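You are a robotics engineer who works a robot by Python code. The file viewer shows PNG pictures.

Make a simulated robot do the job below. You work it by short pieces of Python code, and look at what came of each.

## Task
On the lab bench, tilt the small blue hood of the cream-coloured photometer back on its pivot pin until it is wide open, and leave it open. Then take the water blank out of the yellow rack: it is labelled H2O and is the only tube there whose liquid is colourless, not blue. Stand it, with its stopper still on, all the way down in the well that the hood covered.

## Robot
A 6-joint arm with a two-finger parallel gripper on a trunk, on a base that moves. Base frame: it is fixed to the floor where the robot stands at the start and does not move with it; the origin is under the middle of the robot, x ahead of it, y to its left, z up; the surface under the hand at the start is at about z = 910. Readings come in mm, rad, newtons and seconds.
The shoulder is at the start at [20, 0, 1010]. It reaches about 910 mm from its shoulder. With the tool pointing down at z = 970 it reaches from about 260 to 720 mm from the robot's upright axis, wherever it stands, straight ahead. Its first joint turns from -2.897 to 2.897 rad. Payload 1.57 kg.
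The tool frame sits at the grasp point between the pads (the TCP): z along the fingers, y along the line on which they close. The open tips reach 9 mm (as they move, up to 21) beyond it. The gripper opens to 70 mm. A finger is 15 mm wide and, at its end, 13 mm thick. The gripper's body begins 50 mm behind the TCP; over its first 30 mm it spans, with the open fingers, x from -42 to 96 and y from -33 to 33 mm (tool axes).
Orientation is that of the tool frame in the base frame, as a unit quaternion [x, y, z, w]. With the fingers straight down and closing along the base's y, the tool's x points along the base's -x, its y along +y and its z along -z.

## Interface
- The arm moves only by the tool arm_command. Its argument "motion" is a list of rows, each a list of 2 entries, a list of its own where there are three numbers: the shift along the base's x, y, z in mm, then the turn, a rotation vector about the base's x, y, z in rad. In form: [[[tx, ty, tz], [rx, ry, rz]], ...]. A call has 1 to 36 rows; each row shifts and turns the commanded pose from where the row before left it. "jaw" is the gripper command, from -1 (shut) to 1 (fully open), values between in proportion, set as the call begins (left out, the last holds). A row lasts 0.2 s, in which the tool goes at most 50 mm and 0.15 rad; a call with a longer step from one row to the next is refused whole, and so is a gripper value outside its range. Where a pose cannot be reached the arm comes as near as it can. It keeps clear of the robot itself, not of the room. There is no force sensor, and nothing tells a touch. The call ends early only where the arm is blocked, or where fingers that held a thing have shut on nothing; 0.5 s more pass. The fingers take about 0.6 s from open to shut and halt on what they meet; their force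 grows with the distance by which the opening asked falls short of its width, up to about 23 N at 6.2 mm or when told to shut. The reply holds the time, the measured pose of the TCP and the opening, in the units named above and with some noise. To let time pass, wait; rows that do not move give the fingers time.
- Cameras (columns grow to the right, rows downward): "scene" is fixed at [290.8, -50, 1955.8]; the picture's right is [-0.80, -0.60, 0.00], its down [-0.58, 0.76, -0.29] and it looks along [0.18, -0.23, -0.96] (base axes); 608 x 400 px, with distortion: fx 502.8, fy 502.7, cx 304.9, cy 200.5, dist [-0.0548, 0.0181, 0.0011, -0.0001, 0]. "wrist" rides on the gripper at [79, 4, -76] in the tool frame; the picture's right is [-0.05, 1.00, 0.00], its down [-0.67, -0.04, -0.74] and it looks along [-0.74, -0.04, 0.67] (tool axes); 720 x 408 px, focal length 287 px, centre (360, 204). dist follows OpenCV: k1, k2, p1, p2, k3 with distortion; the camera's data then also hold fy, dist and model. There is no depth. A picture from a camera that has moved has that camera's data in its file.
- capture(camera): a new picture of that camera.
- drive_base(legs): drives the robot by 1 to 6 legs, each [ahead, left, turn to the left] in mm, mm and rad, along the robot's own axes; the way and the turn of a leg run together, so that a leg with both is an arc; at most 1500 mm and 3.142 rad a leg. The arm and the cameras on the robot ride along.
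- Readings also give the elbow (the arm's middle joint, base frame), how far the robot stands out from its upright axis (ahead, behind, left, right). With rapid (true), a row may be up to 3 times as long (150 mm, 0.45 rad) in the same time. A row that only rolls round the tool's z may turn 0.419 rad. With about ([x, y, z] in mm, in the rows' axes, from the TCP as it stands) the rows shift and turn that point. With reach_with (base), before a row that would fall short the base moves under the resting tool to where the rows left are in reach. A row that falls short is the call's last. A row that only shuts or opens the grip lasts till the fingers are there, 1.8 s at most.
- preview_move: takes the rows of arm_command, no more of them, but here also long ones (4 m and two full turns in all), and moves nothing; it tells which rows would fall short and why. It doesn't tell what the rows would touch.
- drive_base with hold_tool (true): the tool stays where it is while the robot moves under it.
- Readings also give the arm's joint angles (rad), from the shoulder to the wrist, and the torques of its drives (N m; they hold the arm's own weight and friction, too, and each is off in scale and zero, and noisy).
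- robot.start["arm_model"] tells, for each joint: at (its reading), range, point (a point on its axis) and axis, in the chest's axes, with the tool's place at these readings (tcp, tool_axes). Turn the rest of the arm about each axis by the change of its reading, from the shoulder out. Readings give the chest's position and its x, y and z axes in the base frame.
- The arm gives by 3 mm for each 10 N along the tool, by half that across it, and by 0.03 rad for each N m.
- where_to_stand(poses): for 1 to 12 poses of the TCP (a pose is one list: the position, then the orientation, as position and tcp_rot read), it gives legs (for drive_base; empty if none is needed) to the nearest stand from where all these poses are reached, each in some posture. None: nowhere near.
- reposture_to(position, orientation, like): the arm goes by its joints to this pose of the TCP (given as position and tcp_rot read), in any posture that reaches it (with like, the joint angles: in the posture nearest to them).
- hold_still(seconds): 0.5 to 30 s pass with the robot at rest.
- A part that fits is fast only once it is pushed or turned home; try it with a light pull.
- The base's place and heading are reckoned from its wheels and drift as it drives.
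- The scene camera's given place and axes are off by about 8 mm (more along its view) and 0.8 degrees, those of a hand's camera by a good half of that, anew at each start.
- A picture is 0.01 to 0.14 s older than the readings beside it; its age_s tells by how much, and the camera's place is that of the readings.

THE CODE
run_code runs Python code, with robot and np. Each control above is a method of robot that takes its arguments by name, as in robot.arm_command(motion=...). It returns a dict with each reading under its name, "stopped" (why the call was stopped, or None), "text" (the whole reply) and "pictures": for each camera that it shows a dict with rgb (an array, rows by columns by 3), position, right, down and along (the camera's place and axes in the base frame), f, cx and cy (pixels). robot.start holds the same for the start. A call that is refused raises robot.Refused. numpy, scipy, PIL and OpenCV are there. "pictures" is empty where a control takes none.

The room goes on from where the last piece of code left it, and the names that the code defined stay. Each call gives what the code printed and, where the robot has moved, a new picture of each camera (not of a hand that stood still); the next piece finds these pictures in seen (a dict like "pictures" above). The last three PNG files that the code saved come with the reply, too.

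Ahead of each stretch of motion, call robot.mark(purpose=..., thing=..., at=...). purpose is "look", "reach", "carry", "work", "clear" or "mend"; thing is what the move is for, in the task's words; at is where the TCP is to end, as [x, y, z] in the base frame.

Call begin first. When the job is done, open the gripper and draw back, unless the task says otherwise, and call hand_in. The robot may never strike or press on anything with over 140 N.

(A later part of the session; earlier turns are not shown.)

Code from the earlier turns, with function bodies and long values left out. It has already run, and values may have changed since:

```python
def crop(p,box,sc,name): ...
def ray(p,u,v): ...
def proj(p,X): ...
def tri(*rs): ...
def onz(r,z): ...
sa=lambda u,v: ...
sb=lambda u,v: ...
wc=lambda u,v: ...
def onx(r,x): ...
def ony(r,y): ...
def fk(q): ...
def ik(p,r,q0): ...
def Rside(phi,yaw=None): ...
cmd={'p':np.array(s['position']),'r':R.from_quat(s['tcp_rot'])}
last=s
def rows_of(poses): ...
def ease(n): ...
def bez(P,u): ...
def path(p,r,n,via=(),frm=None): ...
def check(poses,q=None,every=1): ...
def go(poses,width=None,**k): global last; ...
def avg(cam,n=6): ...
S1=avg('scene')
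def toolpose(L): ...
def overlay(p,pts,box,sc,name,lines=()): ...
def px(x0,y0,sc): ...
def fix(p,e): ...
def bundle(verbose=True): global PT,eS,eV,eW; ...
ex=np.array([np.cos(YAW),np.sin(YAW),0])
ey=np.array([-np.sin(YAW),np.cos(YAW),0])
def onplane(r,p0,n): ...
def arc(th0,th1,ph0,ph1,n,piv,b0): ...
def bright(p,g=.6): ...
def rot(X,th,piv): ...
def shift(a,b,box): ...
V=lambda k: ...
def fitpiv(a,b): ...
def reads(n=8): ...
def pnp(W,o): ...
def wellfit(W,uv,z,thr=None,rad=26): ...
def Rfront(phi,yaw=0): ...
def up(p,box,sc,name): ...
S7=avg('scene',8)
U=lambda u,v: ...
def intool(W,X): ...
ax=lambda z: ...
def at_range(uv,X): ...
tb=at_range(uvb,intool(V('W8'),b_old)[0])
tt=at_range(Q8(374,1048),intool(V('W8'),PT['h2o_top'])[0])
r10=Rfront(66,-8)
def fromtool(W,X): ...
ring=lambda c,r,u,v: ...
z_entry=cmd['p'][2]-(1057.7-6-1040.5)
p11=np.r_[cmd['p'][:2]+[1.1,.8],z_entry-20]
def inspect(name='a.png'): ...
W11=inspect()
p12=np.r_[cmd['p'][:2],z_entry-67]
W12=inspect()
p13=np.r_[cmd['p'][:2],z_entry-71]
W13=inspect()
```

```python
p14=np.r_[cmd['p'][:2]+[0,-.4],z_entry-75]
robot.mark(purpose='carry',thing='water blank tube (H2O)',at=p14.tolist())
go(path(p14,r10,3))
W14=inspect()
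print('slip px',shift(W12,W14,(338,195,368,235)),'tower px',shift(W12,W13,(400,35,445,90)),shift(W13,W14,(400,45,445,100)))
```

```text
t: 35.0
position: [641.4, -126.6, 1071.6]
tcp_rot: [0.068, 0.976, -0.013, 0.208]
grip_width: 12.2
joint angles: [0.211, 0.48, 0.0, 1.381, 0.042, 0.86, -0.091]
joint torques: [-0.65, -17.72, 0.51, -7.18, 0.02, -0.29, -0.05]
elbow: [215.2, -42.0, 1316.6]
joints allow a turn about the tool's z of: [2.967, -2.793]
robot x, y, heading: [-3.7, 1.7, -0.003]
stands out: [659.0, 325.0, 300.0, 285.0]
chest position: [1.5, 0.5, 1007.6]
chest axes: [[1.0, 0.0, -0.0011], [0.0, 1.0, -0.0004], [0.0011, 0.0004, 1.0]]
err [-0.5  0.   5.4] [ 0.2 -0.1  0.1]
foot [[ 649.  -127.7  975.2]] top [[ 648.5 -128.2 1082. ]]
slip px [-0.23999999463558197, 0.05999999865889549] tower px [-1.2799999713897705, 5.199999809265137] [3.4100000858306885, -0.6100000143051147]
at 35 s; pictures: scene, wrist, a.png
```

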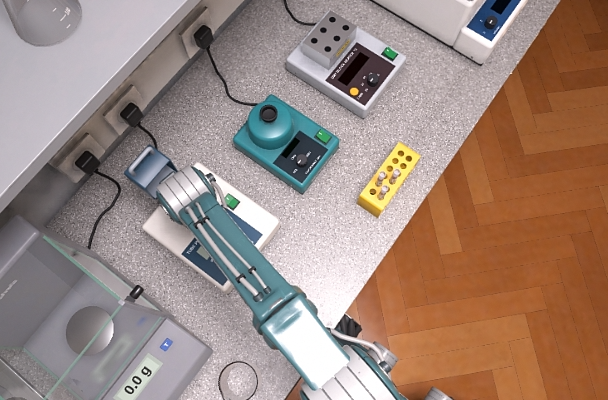

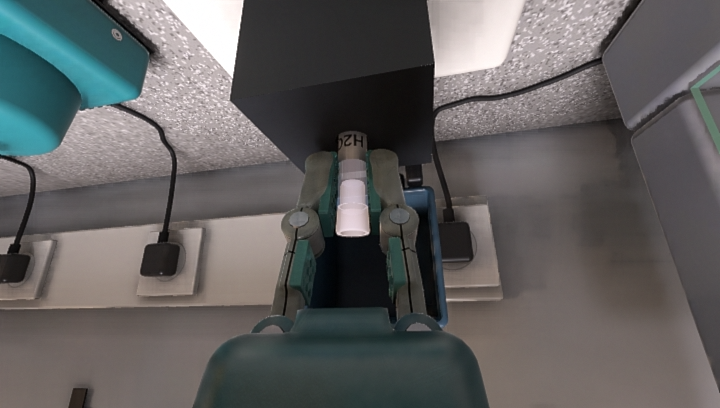

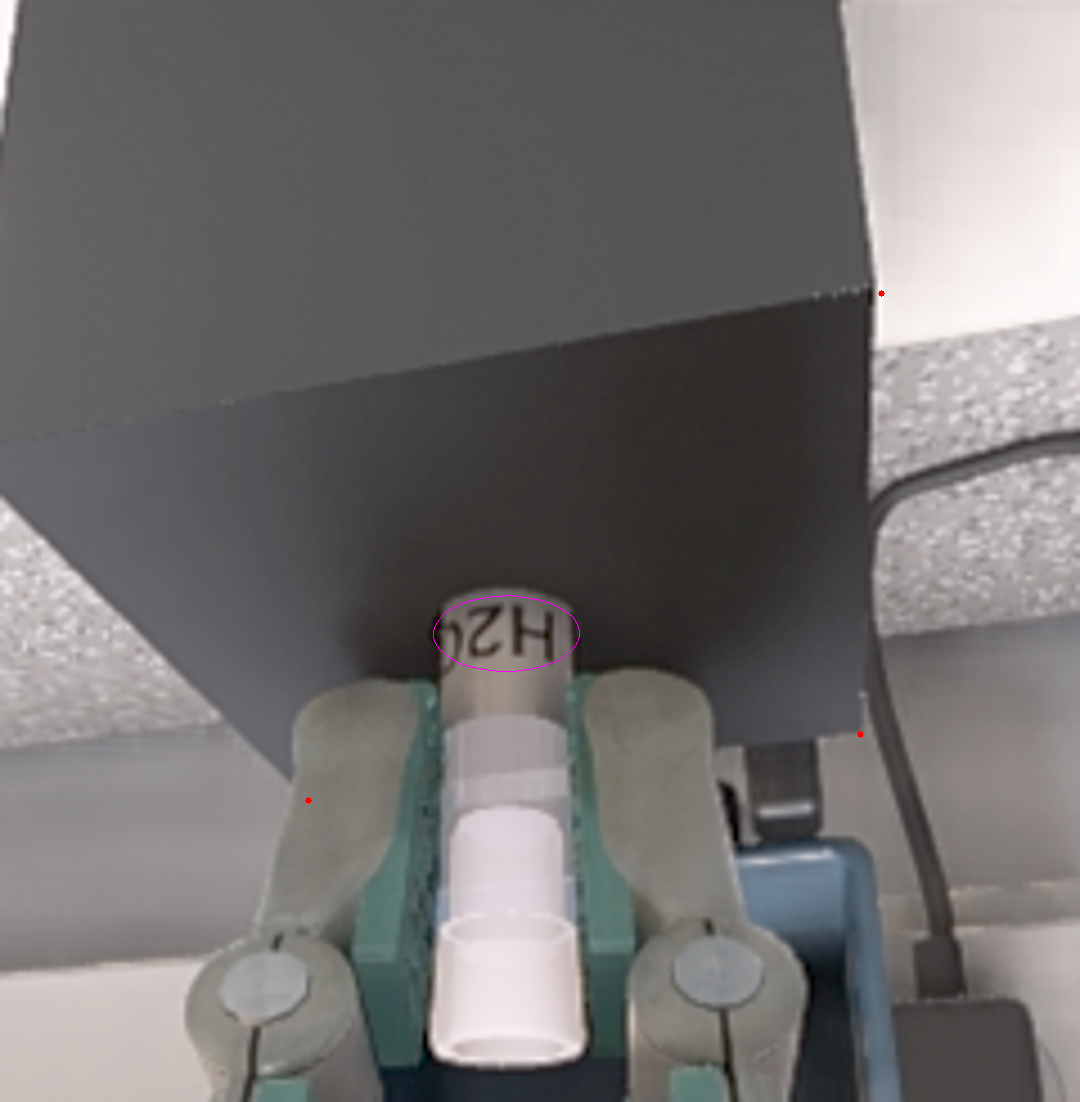

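```python
p15=cmd['p']+[0,0,3.5]
p16=p15+[-75,8,95]
robot.mark(purpose='clear',thing='water blank tube (H2O)',at=p16.tolist())
go([(p15,r10)]*2,width=40)
if last['grip_width']>30:
    go(path(p16,r10,8,via=[p15+[-22,3,55]]),width=70)
W15=avg('wrist',8);S15=avg('scene',6)
up(bright(W15,.8),(240,0,480,240),4.5,'a.png')
```

```text
t: 35.5
position: [641.0, -127.7, 1071.0]
tcp_rot: [0.068, 0.976, -0.014, 0.207]
grip_width: 39.4
joint angles: [0.213, 0.48, 0.0, 1.381, 0.04, 0.862, -0.093]
joint torques: [-0.19, -22.56, 0.27, -9.08, 0.11, -0.56, -0.02]
elbow: [216.8, -42.5, 1314.8]
joints allow a turn about the tool's z of: [2.967, -2.793]
robot x, y, heading: [-3.8, 1.7, -0.003]
stands out: [660.0, 324.0, 300.0, 285.0]
chest position: [1.7, 0.4, 1007.6]
chest axes: [[1.0, 0.0, -0.0014], [0.0, 1.0, -0.0003], [0.0014, 0.0003, 1.0]]
err [-0.9 -1.1  1.3] [0.1 0.  0. ]
t: 37.8
position: [566.8, -120.2, 1166.4]
tcp_rot: [0.068, 0.976, -0.015, 0.206]
grip_width: 69.3
joint angles: [0.23, 0.236, 0.0, 1.473, 0.045, 1.018, -0.106]
joint torques: [-0.93, -18.08, 0.22, -9.45, 0.01, -0.69, 0.02]
elbow: [137.8, -27.8, 1351.6]
joints allow a turn about the tool's z of: [2.967, -2.793]
robot x, y, heading: [-3.7, 1.7, -0.003]
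stands out: [584.0, 325.0, 300.0, 285.0]
chest position: [1.5, 0.4, 1007.6]
chest axes: [[1.0, 0.0, -0.0011], [0.0, 1.0, -0.0003], [0.0011, 0.0003, 1.0]]
err [-0.1 -1.6  1.7] [-0.   0.2  0. ]
at 38 s; pictures: scene, wrist, a.png
```

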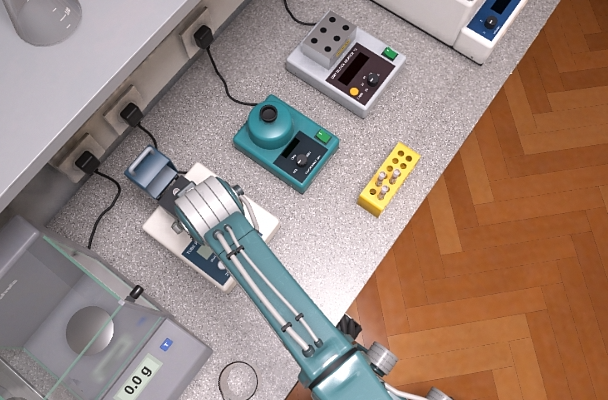

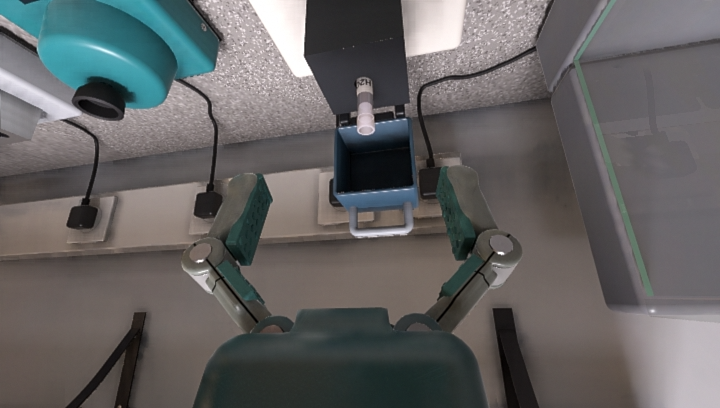

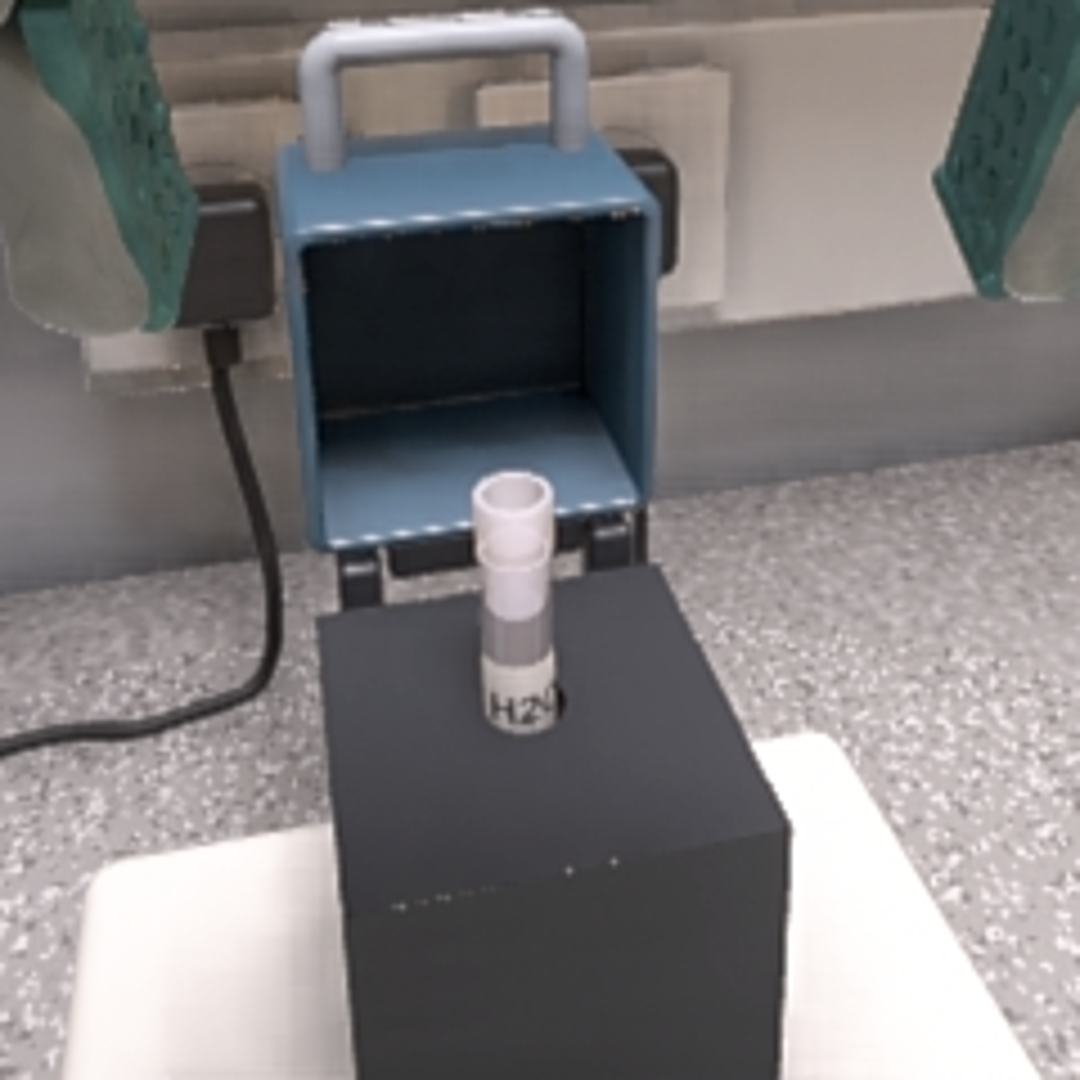

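```python
w=fix(W15,eW);UU=lambda u,v:(480-u/4.5-.5,240-v/4.5-.5)
print('tube top',onx(ray(w,*UU(513,494)),648))
print('hood',shift(S7,S15,(124,143,170,185)),'rack',shift(S1,S15,(355,170,405,220)),'photometer',shift(S7,S15,(262,210,284,236)),shift(S1,S15,(192,158,210,172)),'mixer',shift(S1,S15,(240,100,330,190)))
```

```text
tube top [ 648.  -126.2 1082. ]
hood [-0.019999999552965164, -0.029999999329447746] rack [0.25999999046325684, -0.10999999940395355] photometer [0.09000000357627869, 0.009999999776482582] [0.029999999329447746, 0.019999999552965164] mixer [0.0, -0.0]
at 38 s; pictures: none, as the robot has not moved
```

Request:
hand_in()

```text
Handed in.
```

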